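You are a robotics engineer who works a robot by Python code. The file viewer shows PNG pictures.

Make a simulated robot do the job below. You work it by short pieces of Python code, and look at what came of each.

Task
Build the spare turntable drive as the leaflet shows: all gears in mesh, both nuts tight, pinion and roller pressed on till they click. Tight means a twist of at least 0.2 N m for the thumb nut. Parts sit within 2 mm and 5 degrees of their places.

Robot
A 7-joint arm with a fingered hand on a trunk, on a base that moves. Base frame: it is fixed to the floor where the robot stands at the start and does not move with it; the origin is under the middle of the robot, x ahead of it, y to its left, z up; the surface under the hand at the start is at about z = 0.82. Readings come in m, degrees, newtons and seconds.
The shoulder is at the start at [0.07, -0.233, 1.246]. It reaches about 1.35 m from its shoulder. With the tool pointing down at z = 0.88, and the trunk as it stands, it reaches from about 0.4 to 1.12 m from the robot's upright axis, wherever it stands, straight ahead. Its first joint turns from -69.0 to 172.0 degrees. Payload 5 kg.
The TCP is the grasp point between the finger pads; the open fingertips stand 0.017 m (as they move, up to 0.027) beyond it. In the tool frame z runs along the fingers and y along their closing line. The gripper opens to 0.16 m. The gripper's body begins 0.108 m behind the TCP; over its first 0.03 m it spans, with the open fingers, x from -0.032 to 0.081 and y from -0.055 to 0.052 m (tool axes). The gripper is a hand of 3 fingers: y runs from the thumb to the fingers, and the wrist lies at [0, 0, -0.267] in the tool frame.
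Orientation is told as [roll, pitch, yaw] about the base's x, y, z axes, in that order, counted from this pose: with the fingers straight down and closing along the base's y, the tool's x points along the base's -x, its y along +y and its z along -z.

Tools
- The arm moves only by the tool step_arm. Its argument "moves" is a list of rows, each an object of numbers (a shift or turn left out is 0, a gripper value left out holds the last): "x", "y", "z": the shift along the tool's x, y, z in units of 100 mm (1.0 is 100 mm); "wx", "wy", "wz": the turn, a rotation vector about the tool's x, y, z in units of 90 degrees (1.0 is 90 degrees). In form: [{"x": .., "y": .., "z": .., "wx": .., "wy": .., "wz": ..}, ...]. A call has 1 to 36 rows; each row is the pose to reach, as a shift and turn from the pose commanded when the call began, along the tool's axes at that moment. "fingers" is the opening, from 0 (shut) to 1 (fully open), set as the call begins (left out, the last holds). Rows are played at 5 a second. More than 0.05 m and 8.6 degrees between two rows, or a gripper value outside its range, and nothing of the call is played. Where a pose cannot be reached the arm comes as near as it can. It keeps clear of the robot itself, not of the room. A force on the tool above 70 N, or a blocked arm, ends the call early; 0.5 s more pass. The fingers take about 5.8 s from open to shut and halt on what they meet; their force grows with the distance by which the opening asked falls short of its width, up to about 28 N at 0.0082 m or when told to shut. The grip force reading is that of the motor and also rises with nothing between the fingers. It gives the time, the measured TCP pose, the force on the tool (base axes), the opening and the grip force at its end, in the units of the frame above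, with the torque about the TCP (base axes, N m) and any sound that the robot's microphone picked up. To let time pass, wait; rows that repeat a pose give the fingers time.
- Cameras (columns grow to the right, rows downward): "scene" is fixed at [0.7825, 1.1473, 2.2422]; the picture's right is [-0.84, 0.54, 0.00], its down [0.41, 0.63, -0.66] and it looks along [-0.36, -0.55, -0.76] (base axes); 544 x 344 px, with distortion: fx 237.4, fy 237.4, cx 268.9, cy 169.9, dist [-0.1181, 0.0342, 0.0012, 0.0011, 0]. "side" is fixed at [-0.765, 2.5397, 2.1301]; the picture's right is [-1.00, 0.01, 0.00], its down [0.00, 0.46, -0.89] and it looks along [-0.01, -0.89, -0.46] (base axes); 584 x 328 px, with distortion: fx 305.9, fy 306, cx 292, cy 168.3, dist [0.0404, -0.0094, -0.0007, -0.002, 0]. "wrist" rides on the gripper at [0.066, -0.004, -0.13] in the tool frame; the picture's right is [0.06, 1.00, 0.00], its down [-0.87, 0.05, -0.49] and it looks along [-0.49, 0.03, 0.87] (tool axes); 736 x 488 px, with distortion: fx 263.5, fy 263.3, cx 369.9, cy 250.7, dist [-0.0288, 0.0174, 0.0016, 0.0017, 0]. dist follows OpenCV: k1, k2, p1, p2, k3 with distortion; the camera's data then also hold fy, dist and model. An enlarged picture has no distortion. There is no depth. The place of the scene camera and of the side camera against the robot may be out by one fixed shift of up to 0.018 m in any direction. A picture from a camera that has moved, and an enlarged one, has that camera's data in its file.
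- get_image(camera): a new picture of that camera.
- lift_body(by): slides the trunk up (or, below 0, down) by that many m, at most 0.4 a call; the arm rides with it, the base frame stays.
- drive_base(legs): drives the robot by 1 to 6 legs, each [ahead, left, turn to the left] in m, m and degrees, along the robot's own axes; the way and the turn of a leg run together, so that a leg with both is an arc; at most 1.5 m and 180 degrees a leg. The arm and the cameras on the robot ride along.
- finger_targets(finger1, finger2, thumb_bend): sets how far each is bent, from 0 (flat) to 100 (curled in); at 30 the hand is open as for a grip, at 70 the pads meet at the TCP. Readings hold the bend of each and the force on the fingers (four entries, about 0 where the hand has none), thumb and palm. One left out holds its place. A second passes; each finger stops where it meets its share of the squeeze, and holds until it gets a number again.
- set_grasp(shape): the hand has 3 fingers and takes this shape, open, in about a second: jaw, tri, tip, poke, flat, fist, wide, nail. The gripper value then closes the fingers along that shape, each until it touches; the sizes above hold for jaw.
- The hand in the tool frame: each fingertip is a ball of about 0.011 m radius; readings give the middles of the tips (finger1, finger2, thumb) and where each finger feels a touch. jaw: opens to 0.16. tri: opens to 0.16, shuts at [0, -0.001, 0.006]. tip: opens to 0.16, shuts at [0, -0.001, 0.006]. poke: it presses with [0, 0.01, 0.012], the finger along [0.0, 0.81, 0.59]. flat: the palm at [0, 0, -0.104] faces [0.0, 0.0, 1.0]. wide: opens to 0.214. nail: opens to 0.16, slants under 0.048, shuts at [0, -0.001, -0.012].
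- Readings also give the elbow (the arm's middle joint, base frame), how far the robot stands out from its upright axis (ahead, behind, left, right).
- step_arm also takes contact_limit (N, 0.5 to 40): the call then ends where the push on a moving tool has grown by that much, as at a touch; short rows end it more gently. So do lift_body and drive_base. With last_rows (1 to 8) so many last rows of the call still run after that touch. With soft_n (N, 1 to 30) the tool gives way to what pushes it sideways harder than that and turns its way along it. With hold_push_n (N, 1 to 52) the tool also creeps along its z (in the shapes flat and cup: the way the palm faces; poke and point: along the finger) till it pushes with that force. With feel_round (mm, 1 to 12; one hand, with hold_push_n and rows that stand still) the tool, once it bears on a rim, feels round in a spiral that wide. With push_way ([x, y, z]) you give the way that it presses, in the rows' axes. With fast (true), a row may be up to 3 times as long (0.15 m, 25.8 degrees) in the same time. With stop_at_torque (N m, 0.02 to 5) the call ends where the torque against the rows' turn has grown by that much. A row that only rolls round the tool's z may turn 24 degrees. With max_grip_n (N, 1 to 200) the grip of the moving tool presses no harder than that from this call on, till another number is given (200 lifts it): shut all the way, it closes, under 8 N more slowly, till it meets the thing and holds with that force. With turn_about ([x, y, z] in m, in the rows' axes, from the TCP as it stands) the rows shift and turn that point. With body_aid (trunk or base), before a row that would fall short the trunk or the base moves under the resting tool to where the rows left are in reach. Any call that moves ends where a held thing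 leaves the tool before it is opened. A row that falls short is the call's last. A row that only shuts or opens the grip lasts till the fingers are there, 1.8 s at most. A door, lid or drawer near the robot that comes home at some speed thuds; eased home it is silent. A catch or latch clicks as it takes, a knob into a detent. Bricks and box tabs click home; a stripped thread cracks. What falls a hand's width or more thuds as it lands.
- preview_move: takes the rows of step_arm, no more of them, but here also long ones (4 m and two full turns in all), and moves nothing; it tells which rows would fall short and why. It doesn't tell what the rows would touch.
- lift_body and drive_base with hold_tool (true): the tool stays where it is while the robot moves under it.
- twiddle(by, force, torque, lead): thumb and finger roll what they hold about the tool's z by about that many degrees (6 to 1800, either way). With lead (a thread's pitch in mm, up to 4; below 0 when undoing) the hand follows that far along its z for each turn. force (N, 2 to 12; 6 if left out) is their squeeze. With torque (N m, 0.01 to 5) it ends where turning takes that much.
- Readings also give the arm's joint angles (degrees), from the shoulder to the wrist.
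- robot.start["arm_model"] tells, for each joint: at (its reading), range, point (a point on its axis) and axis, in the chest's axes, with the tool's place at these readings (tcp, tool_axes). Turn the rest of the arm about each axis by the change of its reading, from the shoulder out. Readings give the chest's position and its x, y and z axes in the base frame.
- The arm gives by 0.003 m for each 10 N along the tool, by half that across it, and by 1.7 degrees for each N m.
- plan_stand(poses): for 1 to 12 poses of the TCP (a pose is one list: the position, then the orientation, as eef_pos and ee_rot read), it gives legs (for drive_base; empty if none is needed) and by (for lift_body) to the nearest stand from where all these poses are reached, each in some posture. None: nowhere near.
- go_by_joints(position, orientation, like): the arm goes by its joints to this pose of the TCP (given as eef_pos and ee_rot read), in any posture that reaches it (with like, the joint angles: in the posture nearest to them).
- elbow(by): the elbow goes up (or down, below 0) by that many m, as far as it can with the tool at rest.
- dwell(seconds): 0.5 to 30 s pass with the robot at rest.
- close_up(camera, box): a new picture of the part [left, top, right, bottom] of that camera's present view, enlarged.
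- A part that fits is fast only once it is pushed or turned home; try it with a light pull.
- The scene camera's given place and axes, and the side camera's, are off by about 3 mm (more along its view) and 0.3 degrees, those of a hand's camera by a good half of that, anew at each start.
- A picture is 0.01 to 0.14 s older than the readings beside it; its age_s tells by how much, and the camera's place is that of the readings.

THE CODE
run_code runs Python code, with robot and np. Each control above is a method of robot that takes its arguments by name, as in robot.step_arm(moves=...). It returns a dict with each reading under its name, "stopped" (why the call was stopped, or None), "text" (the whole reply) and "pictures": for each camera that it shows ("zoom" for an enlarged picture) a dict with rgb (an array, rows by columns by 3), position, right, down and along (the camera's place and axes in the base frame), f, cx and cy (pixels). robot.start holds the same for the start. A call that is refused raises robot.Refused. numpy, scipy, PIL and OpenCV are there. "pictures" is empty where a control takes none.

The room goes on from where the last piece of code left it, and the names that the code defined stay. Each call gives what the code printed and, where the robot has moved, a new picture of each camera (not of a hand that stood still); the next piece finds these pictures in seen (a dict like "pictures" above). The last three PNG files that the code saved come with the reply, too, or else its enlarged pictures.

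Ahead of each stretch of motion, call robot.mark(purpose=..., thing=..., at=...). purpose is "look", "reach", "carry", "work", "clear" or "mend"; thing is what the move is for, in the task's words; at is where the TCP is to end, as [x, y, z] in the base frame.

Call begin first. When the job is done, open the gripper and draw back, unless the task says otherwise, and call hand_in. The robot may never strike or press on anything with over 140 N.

Request:
begin()

```text
The code runs in /workdir/runs/start0.
time: 0.0
eef_pos: [0.6175, 0.317, 1.1475]
ee_rot: [0.1, 0.1, 0.0]
contact_force: [0.0, -0.3, -0.7]
wrist_torque: [-0.04, 0.02, -0.03]
opening: 0.1599
gripper_force: 0.1
shape: jaw
bend: [30.0, 30.0, 30.0]
finger forces: [0.0, 0.0, 0.0, 0.0, 0.1, 0.0]
fingertips: [[0.015, 0.09, 0.0081], [-0.0149, 0.0907, 0.007], [0.0, -0.0921, 0.0051]]
joint angles: [120.1, -8.6, -93.7, 85.9, -83.7, 30.1, 95.2]
elbow: [0.549, -0.1119, 1.5193]
trunk travel left (down, up): [-0.636, 0.304]
robot x, y, heading: [0.0021, 0.0009, 0.1]
stands out: [0.672, 0.28, 0.419, 0.312]
chest position: [0.0051, -0.0007, 1.2455]
chest axes: [[1.0, 0.0, -0.0044], [0.0, 1.0, 0.0003], [0.0044, -0.0003, 1.0]]
at 0 s; pictures: scene, wrist, side
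```

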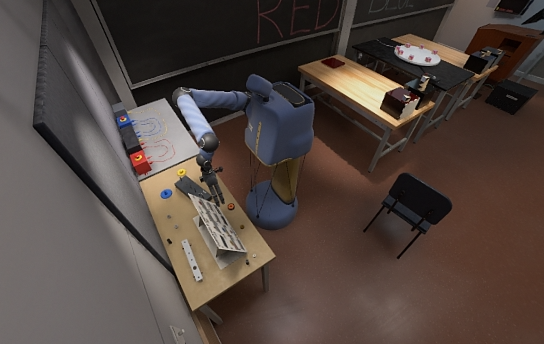

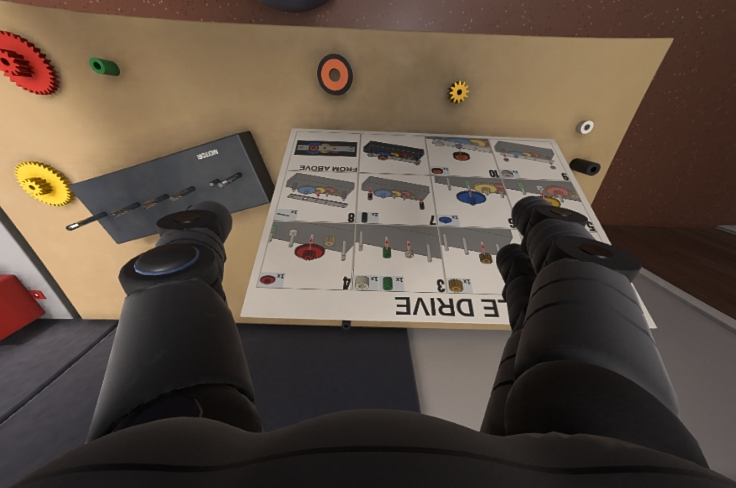

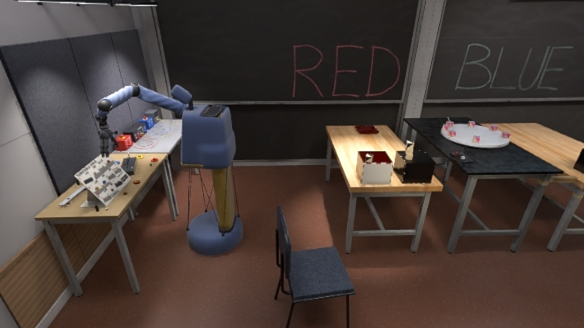

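```python
from PIL import Image
import cv2, os
print(robot.start.keys())
print(robot.start['arm_model'])
for k,v in robot.start['pictures'].items():
    print(k,{a:b for a,b in v.items() if a!='rgb'})
def cu(cam,box,name,rot=False):
    r=robot.close_up(camera=cam,box=box)
    p=r['pictures']['zoom']
    im=p['rgb']
    if rot: im=im[::-1,::-1]
    Image.fromarray(np.ascontiguousarray(im)).save(name)
    return p
p=cu('wrist',[230,110,670,340],'a.png',True)
print(p['rgb'].shape,{a:b for a,b in p.items() if a!='rgb'})
p=cu('scene',[130,150,290,310],'b.png')
p=cu('side',[30,130,180,230],'c.png')
```

```text
dict_keys(['stopped', 'text', 'time', 'eef_pos', 'ee_rot', 'contact_force', 'wrist_torque', 'opening', 'gripper_force', 'shape', 'bend', 'finger forces', 'fingertips', 'joint angles', 'elbow', 'trunk travel left (down, up)', 'robot x, y, heading', 'stands out', 'chest position', 'chest axes', 'pictures', 'arm_model'])
{'at': [120.15, -8.61, -93.72, 85.88, -83.7, 30.11, 95.2], 'range': [[-66.0, 170.0], [-23.0, 147.0], [-147.0, 147.0], [2.0, 144.0], [-84.0, 84.0], [-115.0, 115.0], [-172.0, 172.0]], 'point': [[0.0645, -0.1449, 0.0009], [0.0645, -0.2329, 0.0009], [0.2082, -0.2076, 0.0852], [0.5398, -0.1115, 0.2769], [0.5574, 0.3134, 0.2555], [0.6051, 0.3177, 0.1744], [0.6056, 0.3177, 0.1194]], 'axis': [[0.0, -1.0, 0.0003], [0.506, -0.0002, -0.8625], [0.8528, 0.1499, 0.5003], [-0.5133, 0.0643, 0.8558], [0.8575, 0.0787, 0.5084], [-0.0908, 0.9959, -0.001], [0.0079, -0.0003, -1.0]], 'slides': [False, False, False, False, False, False, False], 'tcp': [0.6072, 0.3176, -0.0923], 'tool_axes': [[-1.0, -0.0002, -0.0079], [-0.0002, 1.0, -0.0003], [0.0079, -0.0003, -1.0]]}
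scene {'position': array([0.7825, 1.1473, 2.2422]), 'right': array([-0.8402,  0.5423,  0.    ]), 'down': array([ 0.4094,  0.6343, -0.6558]), 'along': array([-0.3556, -0.551 , -0.755 ]), 'f': 237.4, 'cx': 268.9, 'cy': 169.9, 'fy': 237.4, 'dist': array([-0.1181,  0.0342,  0.0012,  0.0011,  0.    ]), 'model': 'radial', 'age_s': 0.07}
wrist {'position': array([0.5517, 0.3111, 1.2782]), 'right': array([-6.28e-02,  9.98e-01, -2.00e-04]), 'down': array([0.8691, 0.0548, 0.4916]), 'along': array([ 0.4906,  0.0307, -0.8708]), 'f': 263.5, 'cx': 369.9, 'cy': 250.7, 'fy': 263.3, 'dist': array([-0.0288,  0.0174,  0.0016,  0.0017,  0.    ]), 'model': 'radial', 'age_s': 0.025}
side {'position': array([-0.765 ,  2.5397,  2.1301]), 'right': array([-1.    ,  0.0086,  0.    ]), 'down': array([ 0.0039,  0.4557, -0.8901]), 'along': array([-0.0077, -0.8901, -0.4557]), 'f': 305.9, 'cx': 292.0, 'cy': 168.3, 'fy': 306.0, 'dist': array([ 0.0404, -0.0094, -0.0007, -0.002 ,  0.    ]), 'model': 'radial', 'age_s': 0.09}
(486, 736, 3) {'position': array([0.5517, 0.3111, 1.2782]), 'right': array([-6.28e-02,  9.98e-01, -2.00e-04]), 'down': array([0.8691, 0.0548, 0.4916]), 'along': array([ 0.4906,  0.0307, -0.8708]), 'f': 437.8, 'cx': 236.2, 'cy': 287.3, 'age_s': 0.025}
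at 0 s; pictures: a.png, b.png, c.png
```

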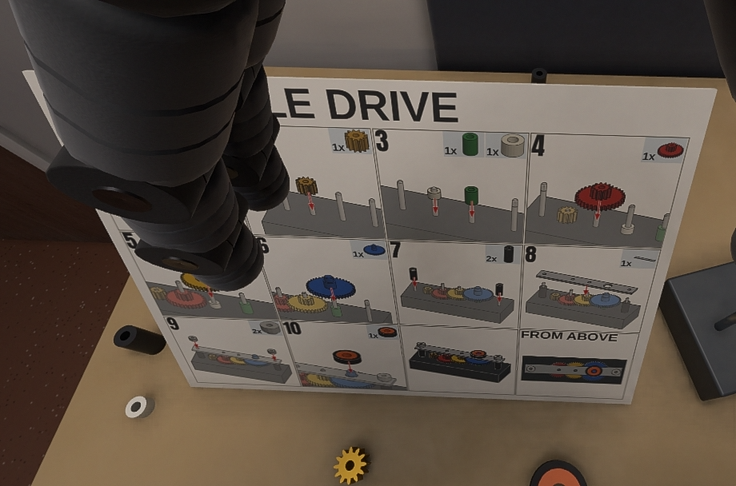

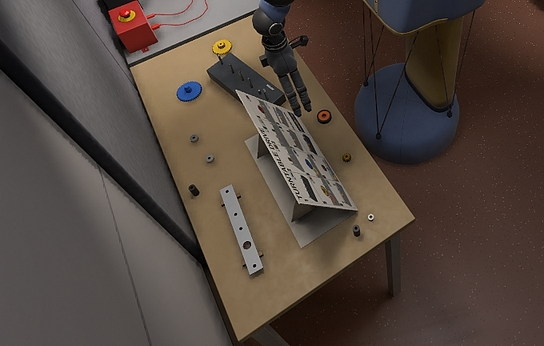

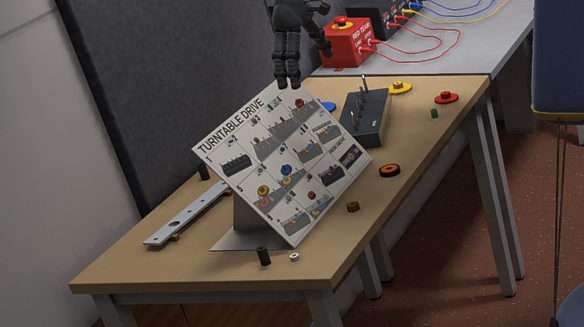

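```python
p=cu('wrist',[355,215,505,305],'a.png',True)
p=cu('wrist',[250,160,440,300],'b.png',True)
p=cu('side',[72,150,132,210],'c.png')
```

```text
at 0 s; pictures: a.png, b.png, c.png
```

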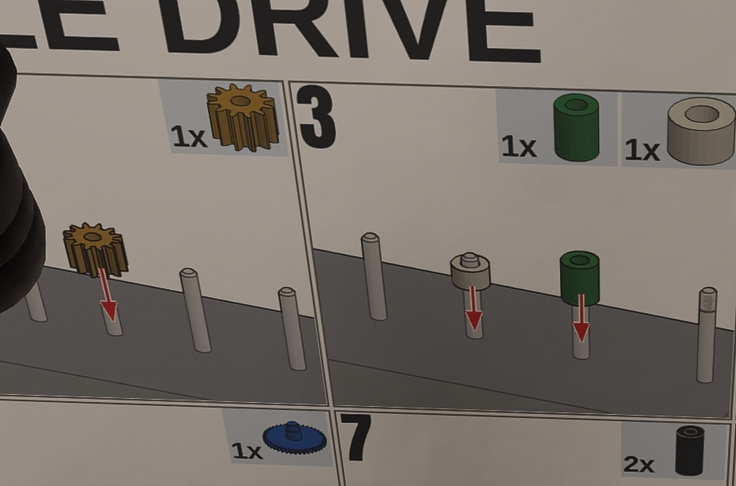

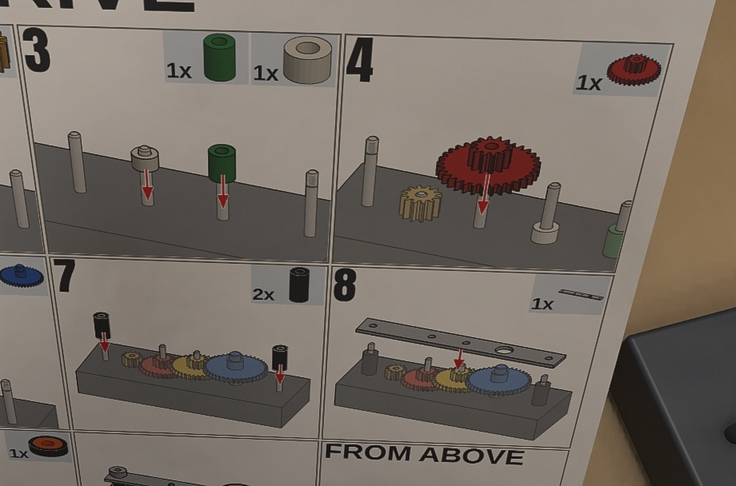

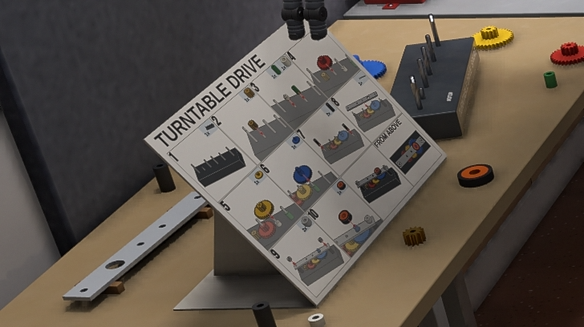

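```python
p=cu('wrist',[420,125,580,230],'a.png',True)
p=cu('wrist',[280,125,435,228],'b.png',True)
p=cu('wrist',[55,120,285,260],'c.png',True)
```

```text
at 0 s; pictures: a.png, b.png, c.png
```

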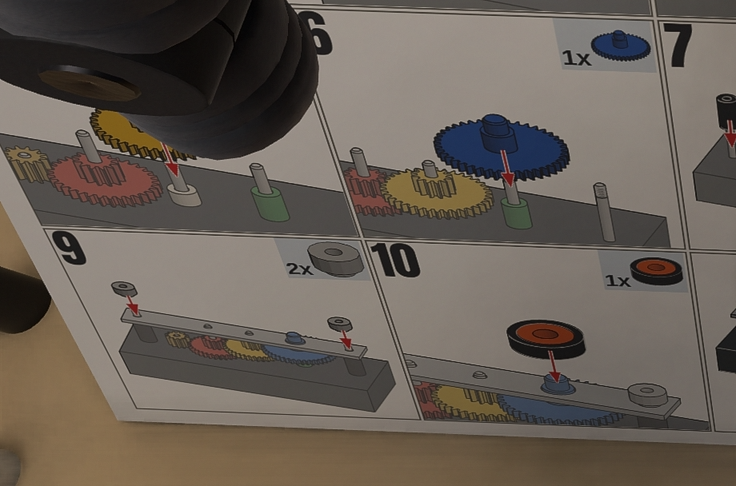

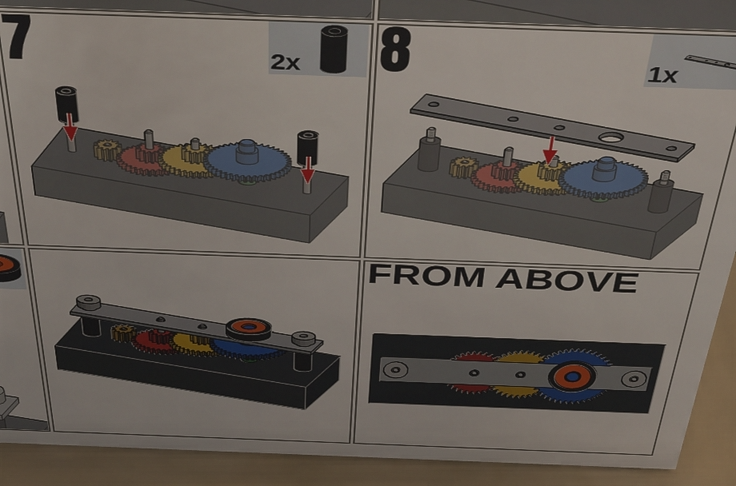

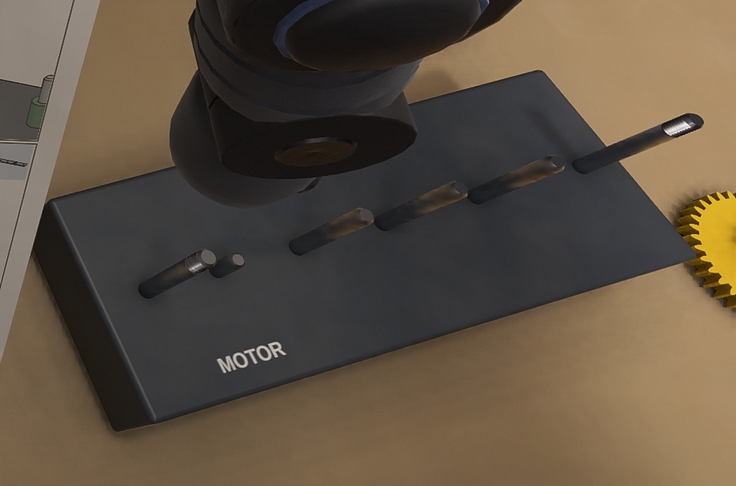

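```python
p=cu('scene',[150,165,240,222],'a.png')
p=cu('scene',[150,208,240,265],'b.png')
p=cu('scene',[175,235,265,292],'c.png')
print(p['f'],p['rgb'].shape)
```

```text
1315.3 (346, 544, 3)
at 0 s; pictures: a.png, b.png, c.png
```

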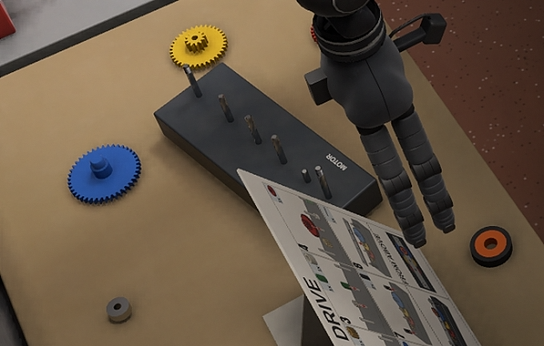

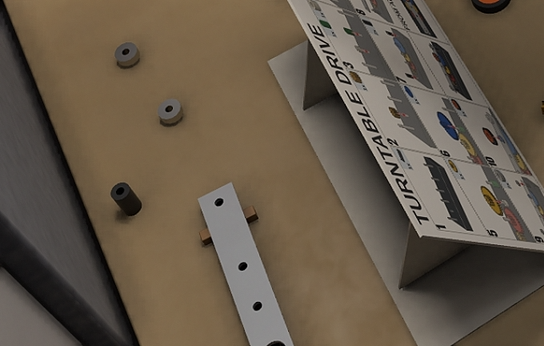

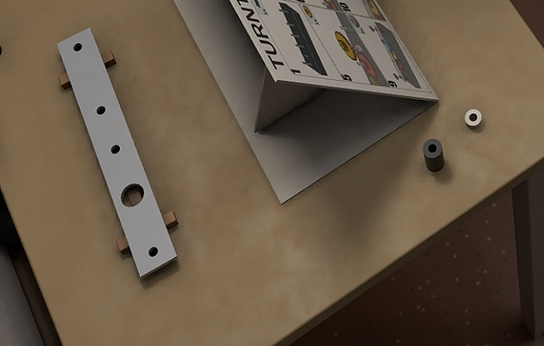

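```python
p=cu('wrist',[0,20,150,120],'a.png')
p=cu('wrist',[305,30,485,150],'b.png')
p=cu('wrist',[530,105,652,186],'c.png')
print(p['f'],p['rgb'].shape)
```

```text
1556.3 (486, 736, 3)
at 0 s; pictures: a.png, b.png, c.png
```

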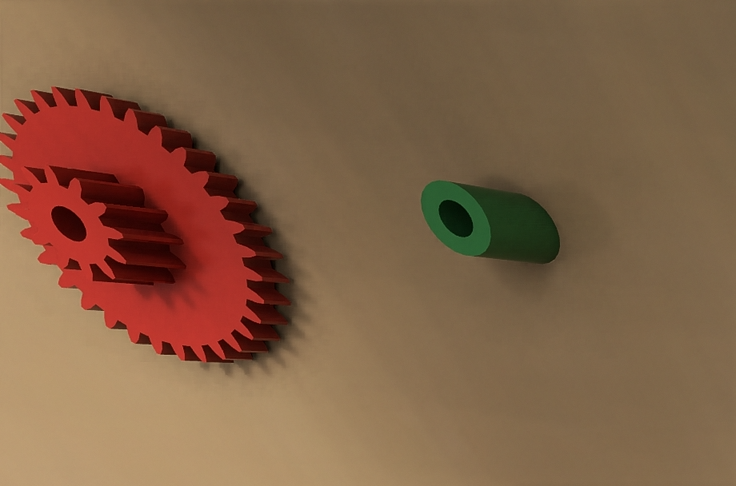

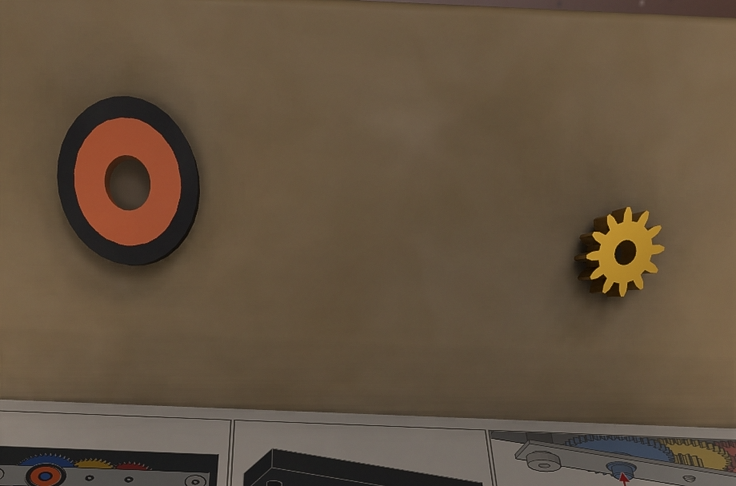

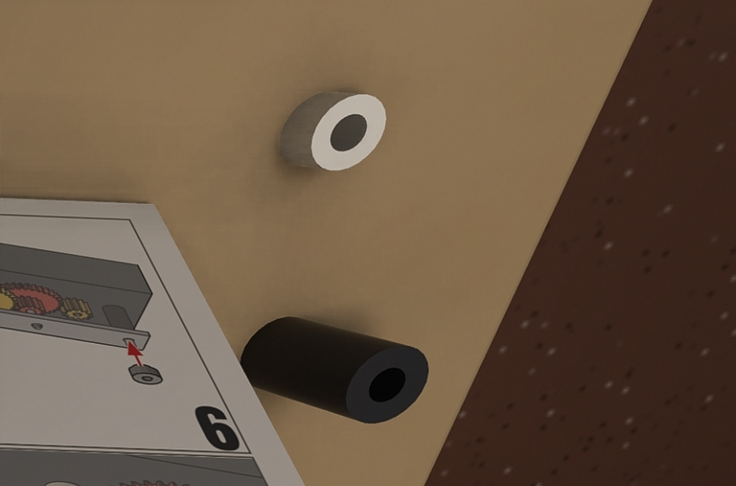

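```python
import time, pickle
src = r'''
import numpy as np, cv2, time
from PIL import Image, ImageDraw
from scipy.spatial.transform import Rotation as Ro
def Rcam(p): 
    M=np.array([p['right'],p['down'],p['along']]).T
    u,s,vt=np.linalg.svd(M); return u@vt
def proj(p,X):
    X=np.atleast_2d(np.array(X,float)); c=(X-p['position'])@Rcam(p)
    x=c[:,0]/c[:,2]; y=c[:,1]/c[:,2]
    if 'dist' in p:
        k1,k2,p1,p2,k3=p['dist']; r2=x*x+y*y; g=1+k1*r2+k2*r2**2+k3*r2**3
        x,y=x*g+2*p1*x*y+p2*(r2+2*x*x), y*g+p1*(r2+2*y*y)+2*p2*x*y
    return np.c_[p['f']*x+p['cx'],p.get('fy',p['f'])*y+p['cy']].squeeze()
def ray(p,u,v):
    if 'dist' in p:
        K=np.array([[p['f'],0,p['cx']],[0,p['fy'],p['cy']],[0,0,1]])
        x,y=cv2.undistortPoints(np.array([[[u,v]]],float),K,np.array(p['dist'])).ravel()
    else: x,y=(u-p['cx'])/p['f'],(v-p['cy'])/p['f']
    d=Rcam(p)@np.array([x,y,1]); return d/np.linalg.norm(d)
def hit(p,u,v,z):
    d=ray(p,u,v); o=np.array(p['position']); return o+d*(z-o[2])/d[2]
def tri(obs):
    A=np.zeros((3,3)); b=np.zeros(3)
    for p,u,v in obs:
        d=ray(p,u,v); M=np.eye(3)-np.outer(d,d); A+=M; b+=M@p['position']
    X=np.linalg.solve(A,b)
    return X,[np.round(1000*np.linalg.norm(np.cross(X-p['position'],ray(p,u,v))),2) for p,u,v in obs]
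SZ={'wrist':(736,488),'scene':(544,344),'side':(584,328)}
def save(im,name): Image.fromarray(np.ascontiguousarray(im)).save(name)
def ortho(p,c,z,half,n=600,grid=0.01,gain=1.0):
    # top view: picture right = -y (robot's right), up = +x
    s=np.linspace(-half,half,n)
    Y,X=np.meshgrid(c[1]-s,c[0]-s)
    uv=proj(p,np.c_[X.ravel(),Y.ravel(),np.full(n*n,z)]).astype(np.float32)
    im=cv2.remap(p['rgb'],uv[:,0].reshape(n,n),uv[:,1].reshape(n,n),cv2.INTER_CUBIC)
    im=np.clip(im*gain,0,255).astype(np.uint8)
    if grid:
        I=Image.fromarray(im); d=ImageDraw.Draw(I,'RGBA')
        for k in range(int(np.ceil((c[0]-half)/grid)),int(np.floor((c[0]+half)/grid))+1):
            r=(c[0]-k*grid+half)/(2*half)*(n-1); d.line([(0,r),(n,r)],fill=(0,255,255,60)); d.text((2,r),'%.3f'%(k*grid),fill=(255,255,255,255))
        for k in range(int(np.ceil((c[1]-half)/grid)),int(np.floor((c[1]+half)/grid))+1):
            r=(c[1]-k*grid+half)/(2*half)*(n-1); d.line([(r,0),(r,n)],fill=(0,255,255,60)); d.text((r+1,2+10*(k%2)),'%.3f'%(k*grid),fill=(255,255,255,255))
        im=np.array(I)
    return im
'''
open('h.py','w').write(src); exec(src)
np.set_printoptions(precision=4,suppress=True,linewidth=160)
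def view(cam): return robot.get_image(camera=cam)['pictures'][cam]
def zoom_px(cam,u,v,zf=6):
    W,H=SZ[cam]; w,h=W/zf,H/zf
    u=min(max(u,w/2),W-w/2); v=min(max(v,h/2),H-h/2)
    return robot.close_up(camera=cam,box=[int(round(u-w/2)),int(round(v-h/2)),int(round(u+w/2)),int(round(v+h/2))])['pictures']['zoom']
def zoom_at(cam,X,zf=6,full=None):
    full=full or view(cam); u,v=proj(full,X); return zoom_px(cam,u,v,zf)
S=robot.start['pictures']; w0=S['wrist']
t=time.time()
for n,(u,v,z) in dict(pinion=(459,91,.835),white=(587,127,.83),sleeve1=(593,168,.86),roller=(335,74,.83),green=(97,65,.845),red=(5,67,.845),yellow=(36,185,.845)).items():
    print(n,hit(w0,u,v,z))
for n,(u,v,z) in dict(pinion=(242,226,.835),white=(254,255,.83),sleeve1=(247,261,.86),roller=(231,206,.83),yellow=(181,172,.845),blue=(166,194,.83),nut1=(168,217,.83),nut2=(176,227,.83),sleeve2=(168,240,.86),b1=(185,241,.83),b2=(199,279,.83)).items():
    print('scene',n,hit(S['scene'],u,v,z))
z1=zoom_px('wrist',190,190); z2=zoom_px('wrist',115,210)
print(time.time()-t)
save(z1['rgb'],'a.png');save(z2['rgb'],'b.png')
z3=zoom_px('side',128,165); save(z3['rgb'],'c.png')
```

```text
pinion [0.5274 0.4386 0.835 ]
white [0.5616 0.6493 0.83  ]
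sleeve1 [0.6169 0.6633 0.86  ]
roller [0.5174 0.2586 0.83  ]
green [ 0.5292 -0.0622  0.845 ]
red [ 0.544  -0.1784  0.845 ]
yellow [ 0.7043 -0.2357  0.845 ]
scene pinion [0.5321 0.4338 0.835 ]
scene white [0.5649 0.6427 0.83  ]
scene sleeve1 [0.6229 0.6628 0.86  ]
scene roller [0.5215 0.2538 0.83  ]
scene yellow [ 0.7174 -0.2296  0.845 ]
scene blue [ 0.8857 -0.0987  0.83  ]
scene nut1 [0.9328 0.1001 0.83  ]
scene nut2 [0.9098 0.2036 0.83  ]
scene sleeve2 [0.9821 0.2844 0.86  ]
scene b1 [0.893  0.3306 0.83  ]
scene b2 [0.9086 0.5978 0.83  ]
1.5692715644836426
at 0 s; pictures: a.png, b.png, c.png
```

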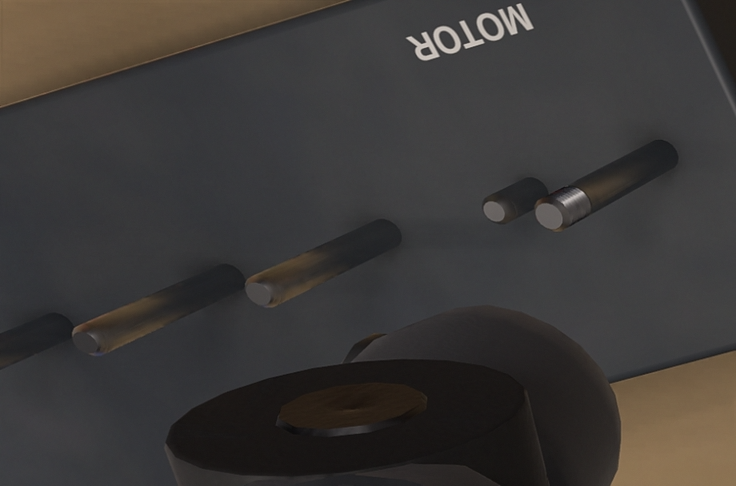

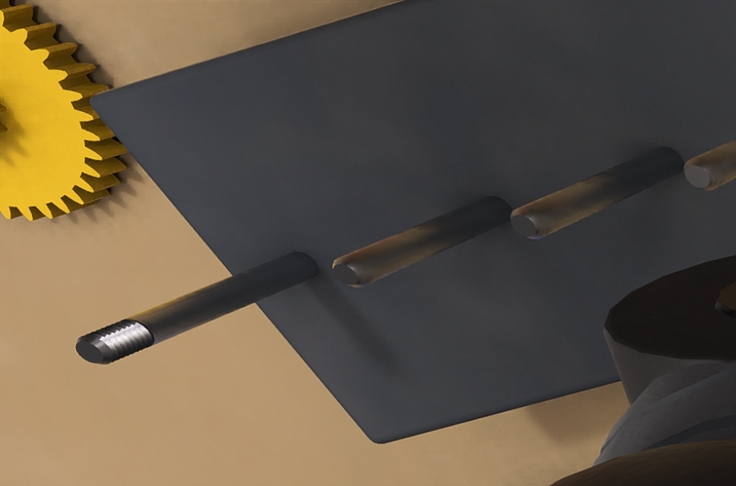

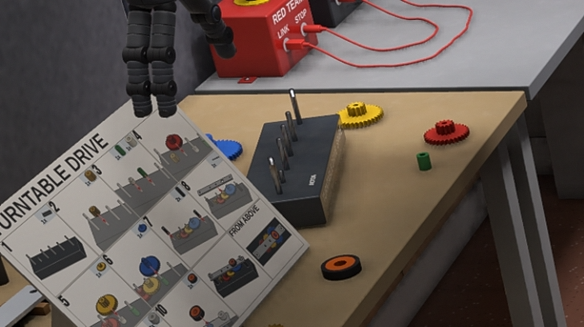

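```python
def pano(cam,box=None,zf=6):
    W,H=SZ[cam]; box=box or [0,0,W,H]
    w,h=W/zf,H/zf
    nx=max(1,int(np.ceil((box[2]-box[0]-w)/(w*0.85)))+1); ny=max(1,int(np.ceil((box[3]-box[1]-h)/(h*0.85)))+1)
    us=np.linspace(box[0]+w/2,box[2]-w/2,nx) if nx>1 else [(box[0]+box[2])/2]
    vs=np.linspace(box[1]+h/2,box[3]-h/2,ny) if ny>1 else [(box[1]+box[3])/2]
    T=[zoom_px(cam,u,v,zf) for v in vs for u in us]
    f=S[cam]['f']*zf
    x0=min(-t['cx']/t['f'] for t in T); x1=max((t['rgb'].shape[1]-t['cx'])/t['f'] for t in T)
    y0=min(-t['cy']/t['f'] for t in T); y1=max((t['rgb'].shape[0]-t['cy'])/t['f'] for t in T)
    Wn,Hn=int((x1-x0)*f),int((y1-y0)*f); cx,cy=-x0*f,-y0*f
    out=np.zeros((Hn,Wn,3),np.uint8)
    for t in T:
        s=f/t['f']; M=np.array([[s,0,cx-s*t['cx']],[0,s,cy-s*t['cy']]])
        im=cv2.warpAffine(t['rgb'],M,(Wn,Hn),flags=cv2.INTER_CUBIC)
        mk=np.zeros(t['rgb'].shape[:2],np.uint8); mk[3:-3,3:-3]=1
        m=cv2.warpAffine(mk,M,(Wn,Hn),flags=cv2.INTER_NEAREST)>0
        out[m]=im[m]
    P={k:T[0][k] for k in ('position','right','down','along')}; P.update(rgb=out,f=f,cx=cx,cy=cy)
    return P
def crop(p,u,v,hw=150,hh=None,s=2):
    hh=hh or hw
    M=np.array([[s,0,-(u-hw)*s],[0,s,-(v-hh)*s]],float)
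    q=dict(p); q['rgb']=cv2.warpAffine(p['rgb'],M,(int(2*hw*s),int(2*hh*s)),flags=cv2.INTER_CUBIC if s>=1 else cv2.INTER_AREA)
    q['f']=p['f']*s; q['cx']=(p['cx']-(u-hw))*s; q['cy']=(p['cy']-(v-hh))*s
    return q
def crop_at(p,X,hw=150,hh=None,s=2):
    u,v=proj(p,X); return crop(p,u,v,hw,hh,s)
t=time.time()
PW0=pano('wrist',[0,0,736,350]); PS0=pano('scene',[130,150,290,320]); PD0=pano('side',[30,140,180,225])
print(time.time()-t,PW0['rgb'].shape,PS0['rgb'].shape,PD0['rgb'].shape)
save(PS0['rgb'],'a.png'); save(PD0['rgb'],'b.png')
```

```text
30.245444536209106 (2135, 4434, 3) (1106, 1060, 3) (505, 887, 3)
at 0 s; pictures: a.png, b.png
```

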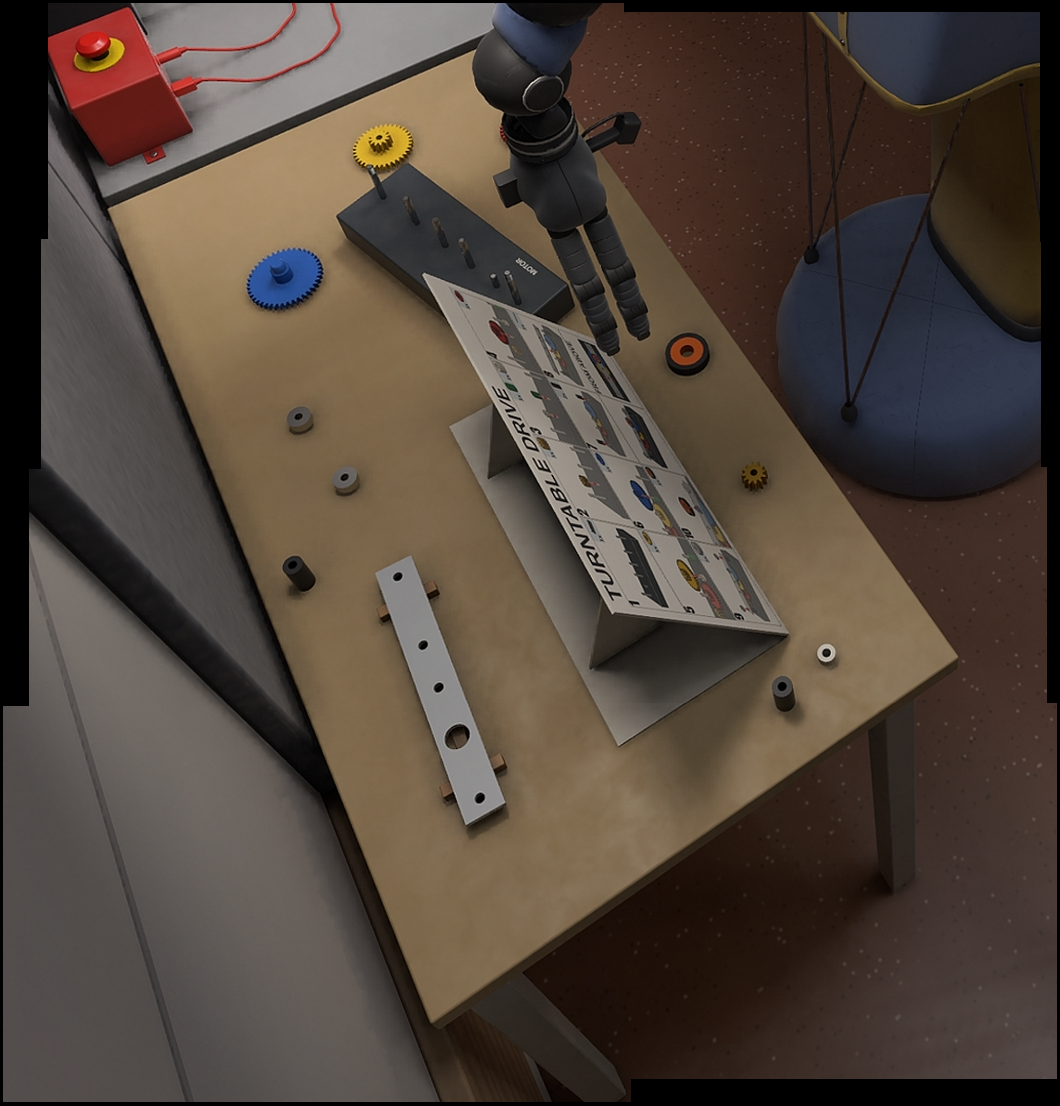

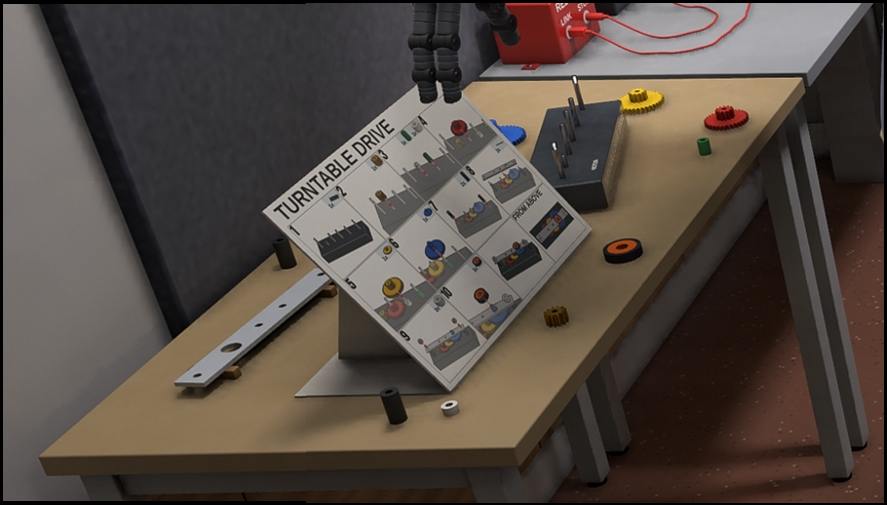

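```python
def mosaic(ims,cols=3):
    h=max(i.shape[0] for i in ims); w=max(i.shape[1] for i in ims)
    rows=(len(ims)+cols-1)//cols; out=np.zeros((rows*h,cols*w,3),np.uint8)
    for k,i in enumerate(ims): out[(k//cols)*h:(k//cols)*h+i.shape[0],(k%cols)*w:(k%cols)*w+i.shape[1]]=i
    return out
obs={
 'postA':[(z1,549,215),(PS0,508,273),(PD0,555,143)],
 'motor':[(z1,493,211),(PS0,493,276)],
 's1':[(z1,260,293),(PS0,462,240)],
 's2':[(z1,87,342),(PS0,436,220)],
 's3':[(z2,345,274),(PS0,406,198),(PD0,571,99)],
 'postB':[(z2,89,352),(PS0,372,169),(PD0,575,76)],
 'pinion':[(w0,459,91),(PS0,754,472),(PD0,556,309)],
 'white':[(w0,587,127),(PS0,826,653),(PD0,450,404)],
 'sleeve1':[(w0,593,168),(PS0,782,686),(PD0,390,392)],
 'roller':[(w0,335,74),(PS0,687,351),(PD0,623,246)],
 'L_top_r':[(w0,241,316),(PS0,424,274)],
 'L_top_l':[(w0,657,327),(PS0,612,614),(PD0,262,211)],
 'L_bot_l':[(w0,556,139),(PS0,789,635),(PD0,452,390)],
 'L_bot_r':[(w0,292,129),(PD0,592,230)],
 'T_near_l':[(w0,673,38),(PS0,958,657),(PD0,515,448)],
 'T_far_l':[(PS0,431,1021),(PD0,40,457)],
 'sleeve2':[(PS0,293,565),(PD0,280,241)],
 'b5':[(PS0,480,798),(PD0,197,375)],
 'b4':[(PS0,457,737),(PD0,231,348)],
}
for k,o in obs.items(): print(k,*tri(o))
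for u,v in [(108,207),(450,427),(619,745)]: print(hit(PS0,u,v,.82))
save(ortho(PS0,[0.72,0.2],0.82,0.6,1000,0.1),'a.png')
save(ortho(PW0,[0.72,0.2],0.82,0.6,1000,0.1),'b.png')
```

```text
postA [0.6607 0.1193 0.9354] [np.float64(3.28), np.float64(4.11), np.float64(2.79)]
motor [0.6752 0.0722 0.8778] [np.float64(0.66), np.float64(0.66)]
s1 [0.689  0.0301 0.9111] [np.float64(0.11), np.float64(0.11)]
s2 [ 0.704  -0.0148  0.9122] [np.float64(1.03), np.float64(1.03)]
s3 [ 0.7193 -0.0552  0.925 ] [np.float64(4.2), np.float64(3.96), np.float64(3.24)]
postB [ 0.7377 -0.1119  0.9372] [np.float64(3.72), np.float64(6.21), np.float64(4.6)]
pinion [0.5312 0.4373 0.8458] [np.float64(3.75), np.float64(4.27), np.float64(2.47)]
white [0.5649 0.6463 0.8372] [np.float64(3.88), np.float64(3.11), np.float64(2.65)]
sleeve1 [0.6207 0.6616 0.8656] [np.float64(5.02), np.float64(2.71), np.float64(3.49)]
roller [0.5214 0.2607 0.8427] [np.float64(3.04), np.float64(4.36), np.float64(1.97)]
L_top_r [0.748  0.1917 1.0797] [np.float64(0.43), np.float64(0.43)]
L_top_l [0.7354 0.6128 1.0883] [np.float64(6.17), np.float64(2.9), np.float64(4.8)]
L_bot_l [0.5849 0.6085 0.8322] [np.float64(3.59), np.float64(4.1), np.float64(2.44)]
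L_bot_r [0.5948 0.1937 0.8346] [np.float64(1.66), np.float64(1.66)]
T_near_l [0.4543 0.7166 0.8222] [np.float64(3.39), np.float64(2.29), np.float64(2.12)]
T_far_l [1.009  0.7349 0.8275] [np.float64(0.31), np.float64(0.31)]
sleeve2 [0.978  0.292  0.8721] [np.float64(1.01), np.float64(1.01)]
b5 [0.9045 0.5965 0.8512] [np.float64(0.3), np.float64(0.3)]
b4 [0.9025 0.5325 0.85  ] [np.float64(0.43), np.float64(0.43)]
[ 1.0397 -0.3386  0.82  ]
[0.7894 0.1945 0.82  ]
[0.777  0.6113 0.82  ]
at 0 s; pictures: a.png, b.png
```

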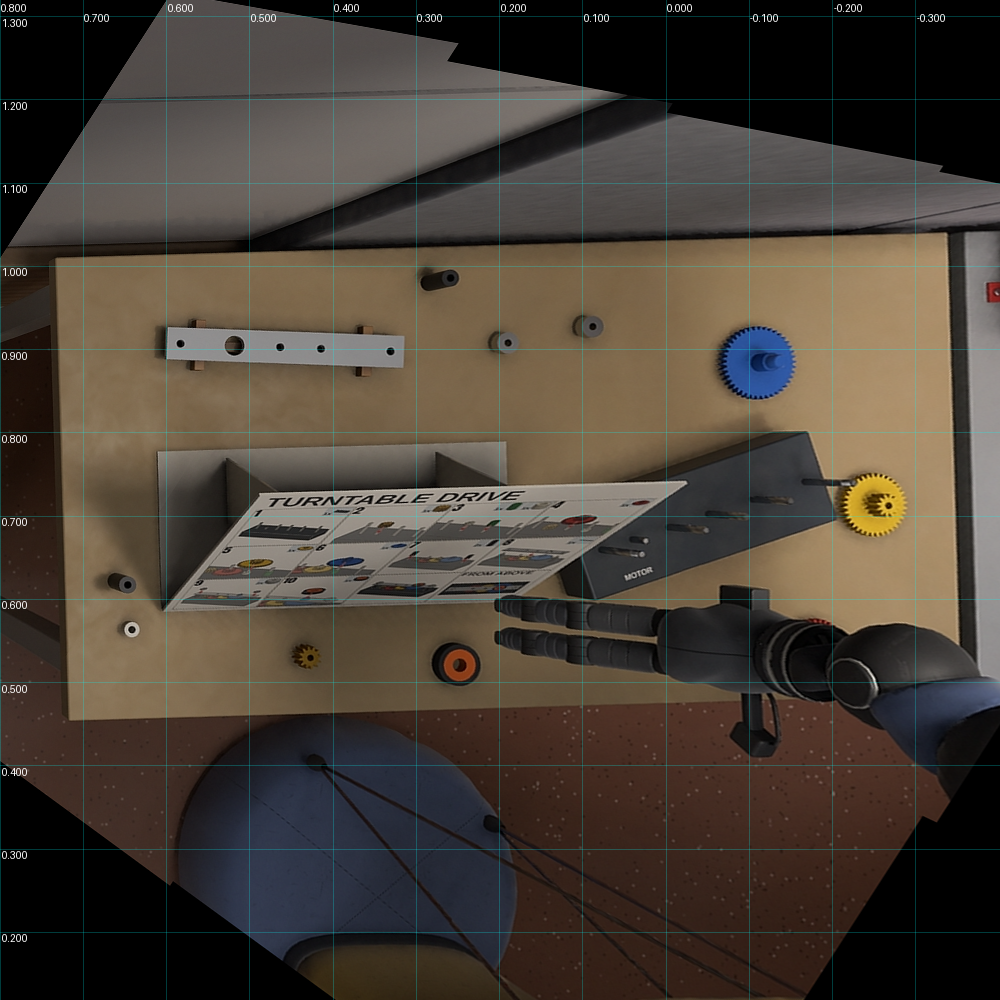

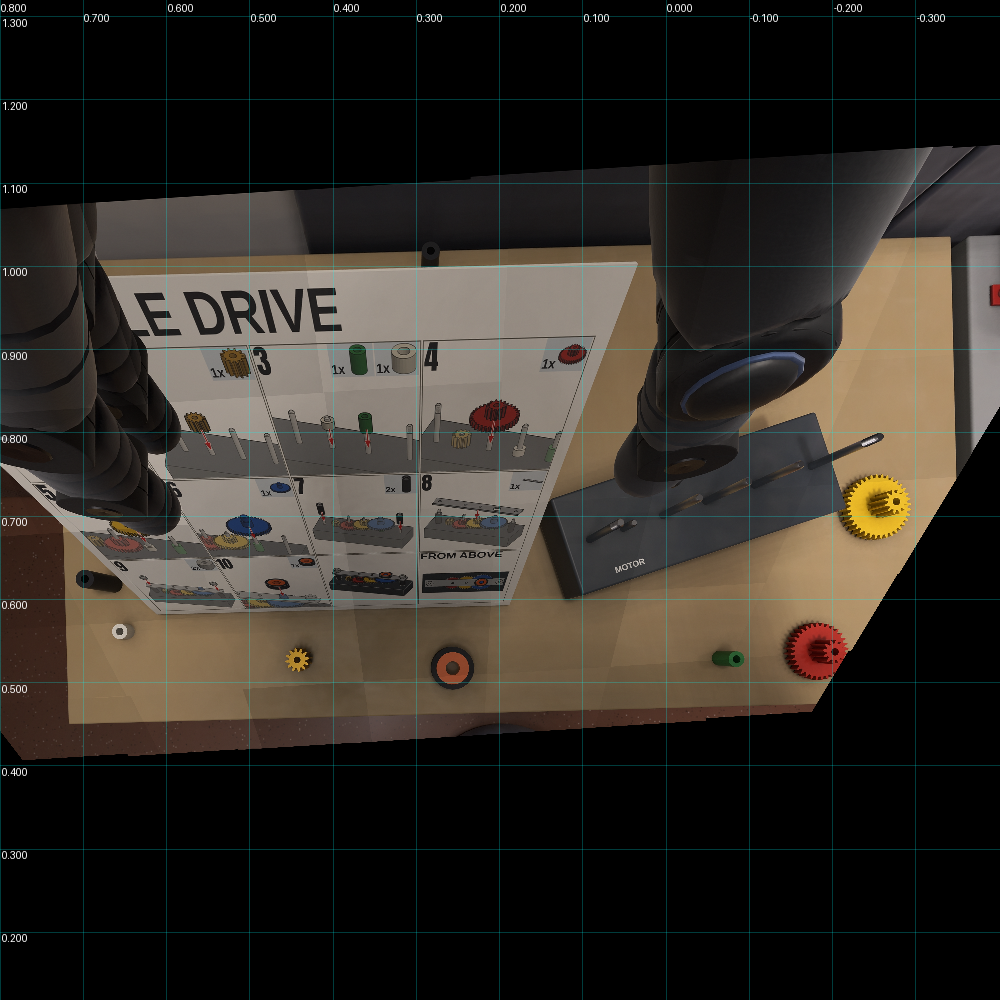

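```python
a=zoom_at('side',[0.6175,0.317,1.25]); b=zoom_at('scene',[0.6175,0.317,1.25])
save(mosaic([cv2.resize(a['rgb'],None,fx=2,fy=2,interpolation=cv2.INTER_CUBIC)[:,300:900],cv2.resize(b['rgb'],None,fx=2,fy=2,interpolation=cv2.INTER_CUBIC)[:,250:850]],2),'a.png')
R0=np.diag([-1.,1,-1])
def Rtool(rot): return Ro.from_euler('xyz',rot,degrees=True).as_matrix()@R0
def rot_of(R): return Ro.from_matrix(R@R0).as_euler('xyz',degrees=True)
last=robot.start
def cur(): return np.array(last['eef_pos']),Rtool(last['ee_rot'])
def row(p0,Ra,p,Rb):
    d=Ra.T@(np.array(p)-p0)/0.1; w=Ro.from_matrix(Ra.T@Rb).as_rotvec()/(np.pi/2)
    return dict(x=float(d[0]),y=float(d[1]),z=float(d[2]),wx=float(w[0]),wy=float(w[1]),wz=float(w[2]))
for name,poses in dict(
  asm=[[0.66,0.115,0.9,0,0,108.7],[0.737,-0.113,0.9,0,0,108.7],[0.66,0.115,1.0,0,0,108.7]],
  near=[[0.528,0.438,0.84,0,0,30],[0.562,0.648,0.84,0,0,30],[0.617,0.663,0.86,0,0,90],[0.518,0.259,0.84,0,0,30],[0.529,-0.062,0.84,0,0,108],[0.54,-0.178,0.84,0,0,108],[0.705,-0.236,0.84,0,0,108]],
  far=[[0.885,-0.1,0.84,0,0,108],[0.93,0.1,0.84,0,0,20],[0.91,0.2,0.84,0,0,20],[0.98,0.29,0.86,0,0,0]],
  bridge=[[0.9,0.465,0.84,0,0,88],[0.9,0.465,0.95,0,0,88]],
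  bridge2=[[0.9,0.465,0.84,0,0,-92],[0.9,0.465,1.15,0,0,-92]]).items():
    print(name,robot.plan_stand(poses=poses)['text'])
```

```text
asm legs: []
by: 0.0
near legs: [[0.075, 0.225, 0.0]]
by: 0.0
far legs: [[0.15, 0.15, 0.0]]
by: 0.0
bridge legs: [[0.15, 0.225, 0.0]]
by: 0.0
bridge2 legs: [[0.15, 0.225, 0.0]]
by: 0.0
at 0 s; pictures: scene, wrist, side, a.png
```

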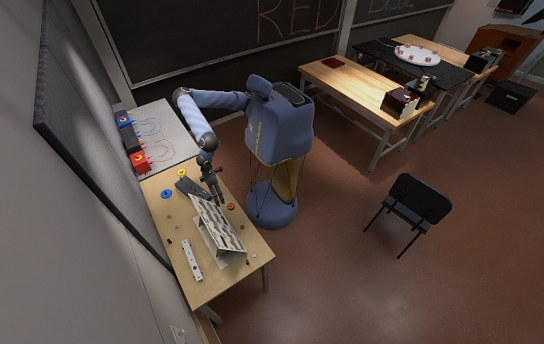

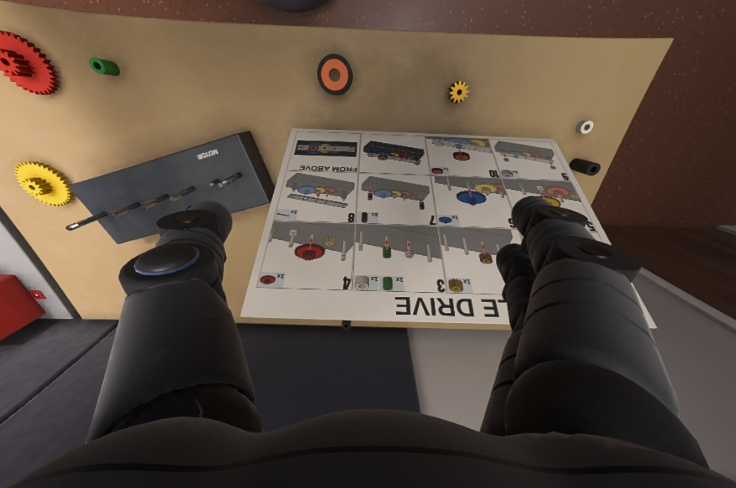

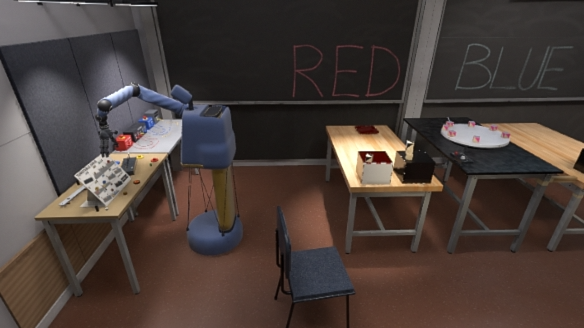

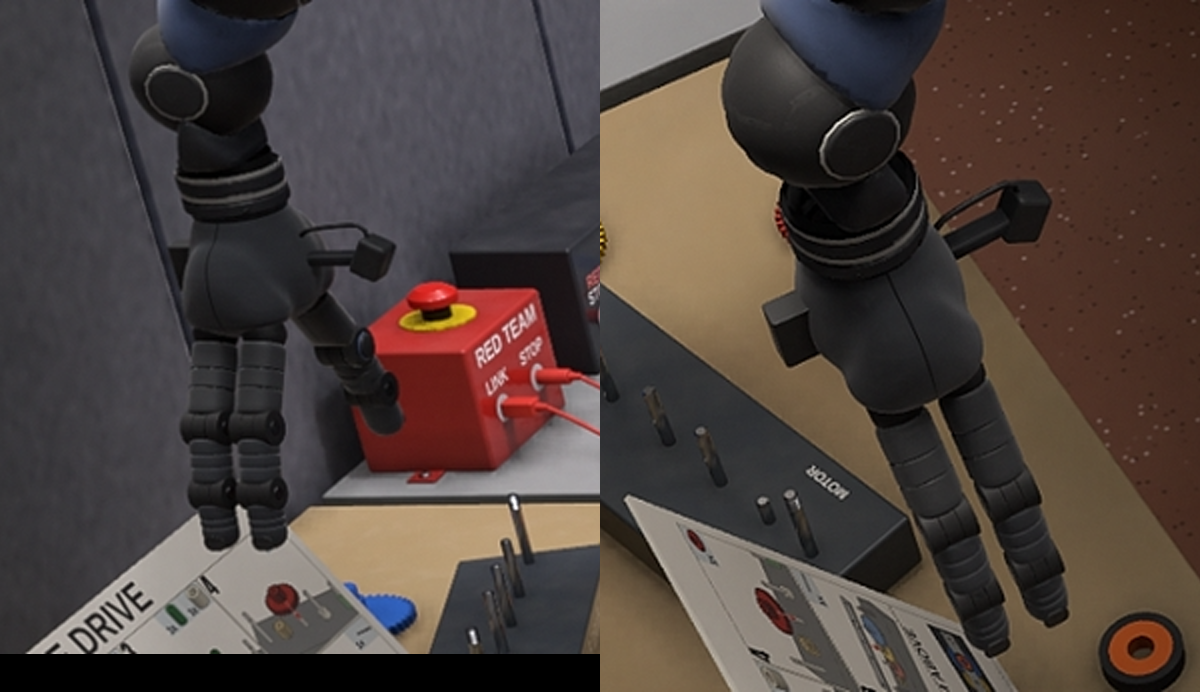

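```python
from scipy.optimize import least_squares, minimize
AM=robot.start['arm_model']; q0=np.array(AM['at']); QR=np.array(AM['range']); PT=np.array(AM['point']); AX=np.array(AM['axis']); AX/=np.linalg.norm(AX,axis=1)[:,None]
T0=np.array(AM['tcp']); TA=np.array(AM['tool_axes']).T
def rodr(a,t):
    K=np.array([[0,-a[2],a[1]],[a[2],0,-a[0]],[-a[1],a[0],0]]); return np.eye(3)+np.sin(t)*K+(1-np.cos(t))*K@K
def fk(q):
    R=np.eye(3); t=np.zeros(3); pts=[]; ax=[]
    for i in range(7):
        pts.append(R@PT[i]+t); ax.append(R@AX[i])
        Ri=rodr(AX[i],np.radians(q[i]-q0[i])); t=t+R@(PT[i]-Ri@PT[i]); R=R@Ri
    return R@T0+t,R@TA,np.array(pts),np.array(ax)
def ik(p,R,qi,marg=8,it=60):
    q=np.array(qi,float); lo=QR[:,0]+marg; hi=QR[:,1]-marg; lo[3]+=15
    q=np.clip(q,lo,hi)
    for _ in range(it):
        x,Rx,pts,ax=fk(q); e=np.r_[p-x,0.3*Ro.from_matrix(R@Rx.T).as_rotvec()]
        if np.linalg.norm(e)<3e-4: break
        J=np.r_[np.cross(ax,x-pts).T,0.3*ax.T]; fr=np.ones(7,bool)
        for _ in range(3):
            Jf=J*fr; dq=np.degrees(Jf.T@np.linalg.solve(Jf@Jf.T+1e-3*np.eye(6),e))
            bl=((q<=lo)&(dq<0))|((q>=hi)&(dq>0))
            if not (bl&fr).any(): break
            fr&=~bl
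        q=np.clip(q+dq*min(1,20/max(1e-9,np.abs(dq).max())),lo,hi)
    return q,np.linalg.norm(e)
targets=dict(pA=[0.66,0.115,0.92,108],pB=[0.737,-0.113,0.92,108],pin=[0.528,0.438,0.84,30],white=[0.562,0.648,0.84,30],sl1=[0.617,0.663,0.86,90],rol=[0.518,0.259,0.84,30],green=[0.529,-0.062,0.84,108],red=[0.54,-0.178,0.84,108],yel=[0.705,-0.236,0.84,108],blue=[0.885,-0.1,0.84,108],n1=[0.93,0.1,0.84,20],sl2=[0.98,0.29,0.86,0],br=[0.9,0.465,0.84,88],brup=[0.9,0.465,1.0,88])
def evalstand(x,y,h,dz,verbose=False):
    Rb=Ro.from_euler('z',h,degrees=True).as_matrix(); c=np.array([x+0.005,y,1.2455+dz]); out={}
    for k,t in targets.items():
        q,e=ik(Rb.T@(np.array(t[:3])-c),Rb.T@Rtool([0,0,t[3]]),q0)
        out[k]=round(e*1000)
        if verbose: print(k,q.round(0),round(e*1000),'elbow',(Rb@fk(q)[2][3]+c).round(2),'j5',(Rb@fk(q)[2][4]+c).round(2))
    return out
for st in [(0,0,0,0),(0,0,0,-0.15),(0,0,0,-0.3),(0.15,0.225,0,0),(0.1,0.25,0,0),(0.1,0.25,0,-0.15),(0.1,0.3,0,-0.1),(0.05,0.3,20,0),(0.1,0.25,20,-0.1),(0.05,0.2,30,-0.1),(0.05,0.4,0,-0.1)]:
    print(st,evalstand(*st))
```

```text
(0, 0, 0, 0) {'pA': 0, 'pB': 0, 'pin': 46, 'white': 184, 'sl1': 195, 'rol': 0, 'green': 0, 'red': 0, 'yel': 0, 'blue': 0, 'n1': 0, 'sl2': 53, 'br': 112, 'brup': 111}
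(0, 0, 0, -0.15) {'pA': 0, 'pB': 0, 'pin': 42, 'white': 184, 'sl1': 207, 'rol': 0, 'green': 0, 'red': 0, 'yel': 0, 'blue': 0, 'n1': 0, 'sl2': 55, 'br': 111, 'brup': 120}
(0, 0, 0, -0.3) {'pA': 0, 'pB': 0, 'pin': 34, 'white': 189, 'sl1': 202, 'rol': 0, 'green': 0, 'red': 0, 'yel': 0, 'blue': 0, 'n1': 0, 'sl2': 69, 'br': 119, 'brup': 143}
(0.15, 0.225, 0, 0) {'pA': 6, 'pB': 0, 'pin': 0, 'white': 56, 'sl1': 54, 'rol': 34, 'green': 96, 'red': 61, 'yel': 0, 'blue': 0, 'n1': 0, 'sl2': 0, 'br': 0, 'brup': 0}
(0.1, 0.25, 0, 0) {'pA': 0, 'pB': 0, 'pin': 0, 'white': 32, 'sl1': 32, 'rol': 17, 'green': 57, 'red': 21, 'yel': 0, 'blue': 0, 'n1': 0, 'sl2': 0, 'br': 0, 'brup': 0}
(0.1, 0.25, 0, -0.15) {'pA': 0, 'pB': 0, 'pin': 0, 'white': 24, 'sl1': 26, 'rol': 33, 'green': 76, 'red': 65, 'yel': 17, 'blue': 0, 'n1': 0, 'sl2': 0, 'br': 0, 'brup': 0}
(0.1, 0.3, 0, -0.1) {'pA': 0, 'pB': 0, 'pin': 0, 'white': 0, 'sl1': 0, 'rol': 52, 'green': 64, 'red': 75, 'yel': 16, 'blue': 0, 'n1': 0, 'sl2': 0, 'br': 0, 'brup': 0}
(0.05, 0.3, 20, 0) {'pA': 0, 'pB': 93, 'pin': 0, 'white': 0, 'sl1': 0, 'rol': 64, 'green': 54, 'red': 2, 'yel': 0, 'blue': 0, 'n1': 0, 'sl2': 0, 'br': 0, 'brup': 0}
(0.1, 0.25, 20, -0.1) {'pA': 36, 'pB': 143, 'pin': 0, 'white': 0, 'sl1': 0, 'rol': 94, 'green': 159, 'red': 69, 'yel': 0, 'blue': 29, 'n1': 0, 'sl2': 0, 'br': 0, 'brup': 0}
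(0.05, 0.2, 30, -0.1) {'pA': 20, 'pB': 192, 'pin': 0, 'white': 0, 'sl1': 0, 'rol': 73, 'green': 173, 'red': 68, 'yel': 0, 'blue': 75, 'n1': 0, 'sl2': 0, 'br': 0, 'brup': 0}
(0.05, 0.4, 0, -0.1) {'pA': 0, 'pB': 7, 'pin': 0, 'white': 0, 'sl1': 0, 'rol': 44, 'green': 44, 'red': 100, 'yel': 20, 'blue': 0, 'n1': 0, 'sl2': 0, 'br': 0, 'brup': 0}
at 0 s; pictures: none, as the robot has not moved
```

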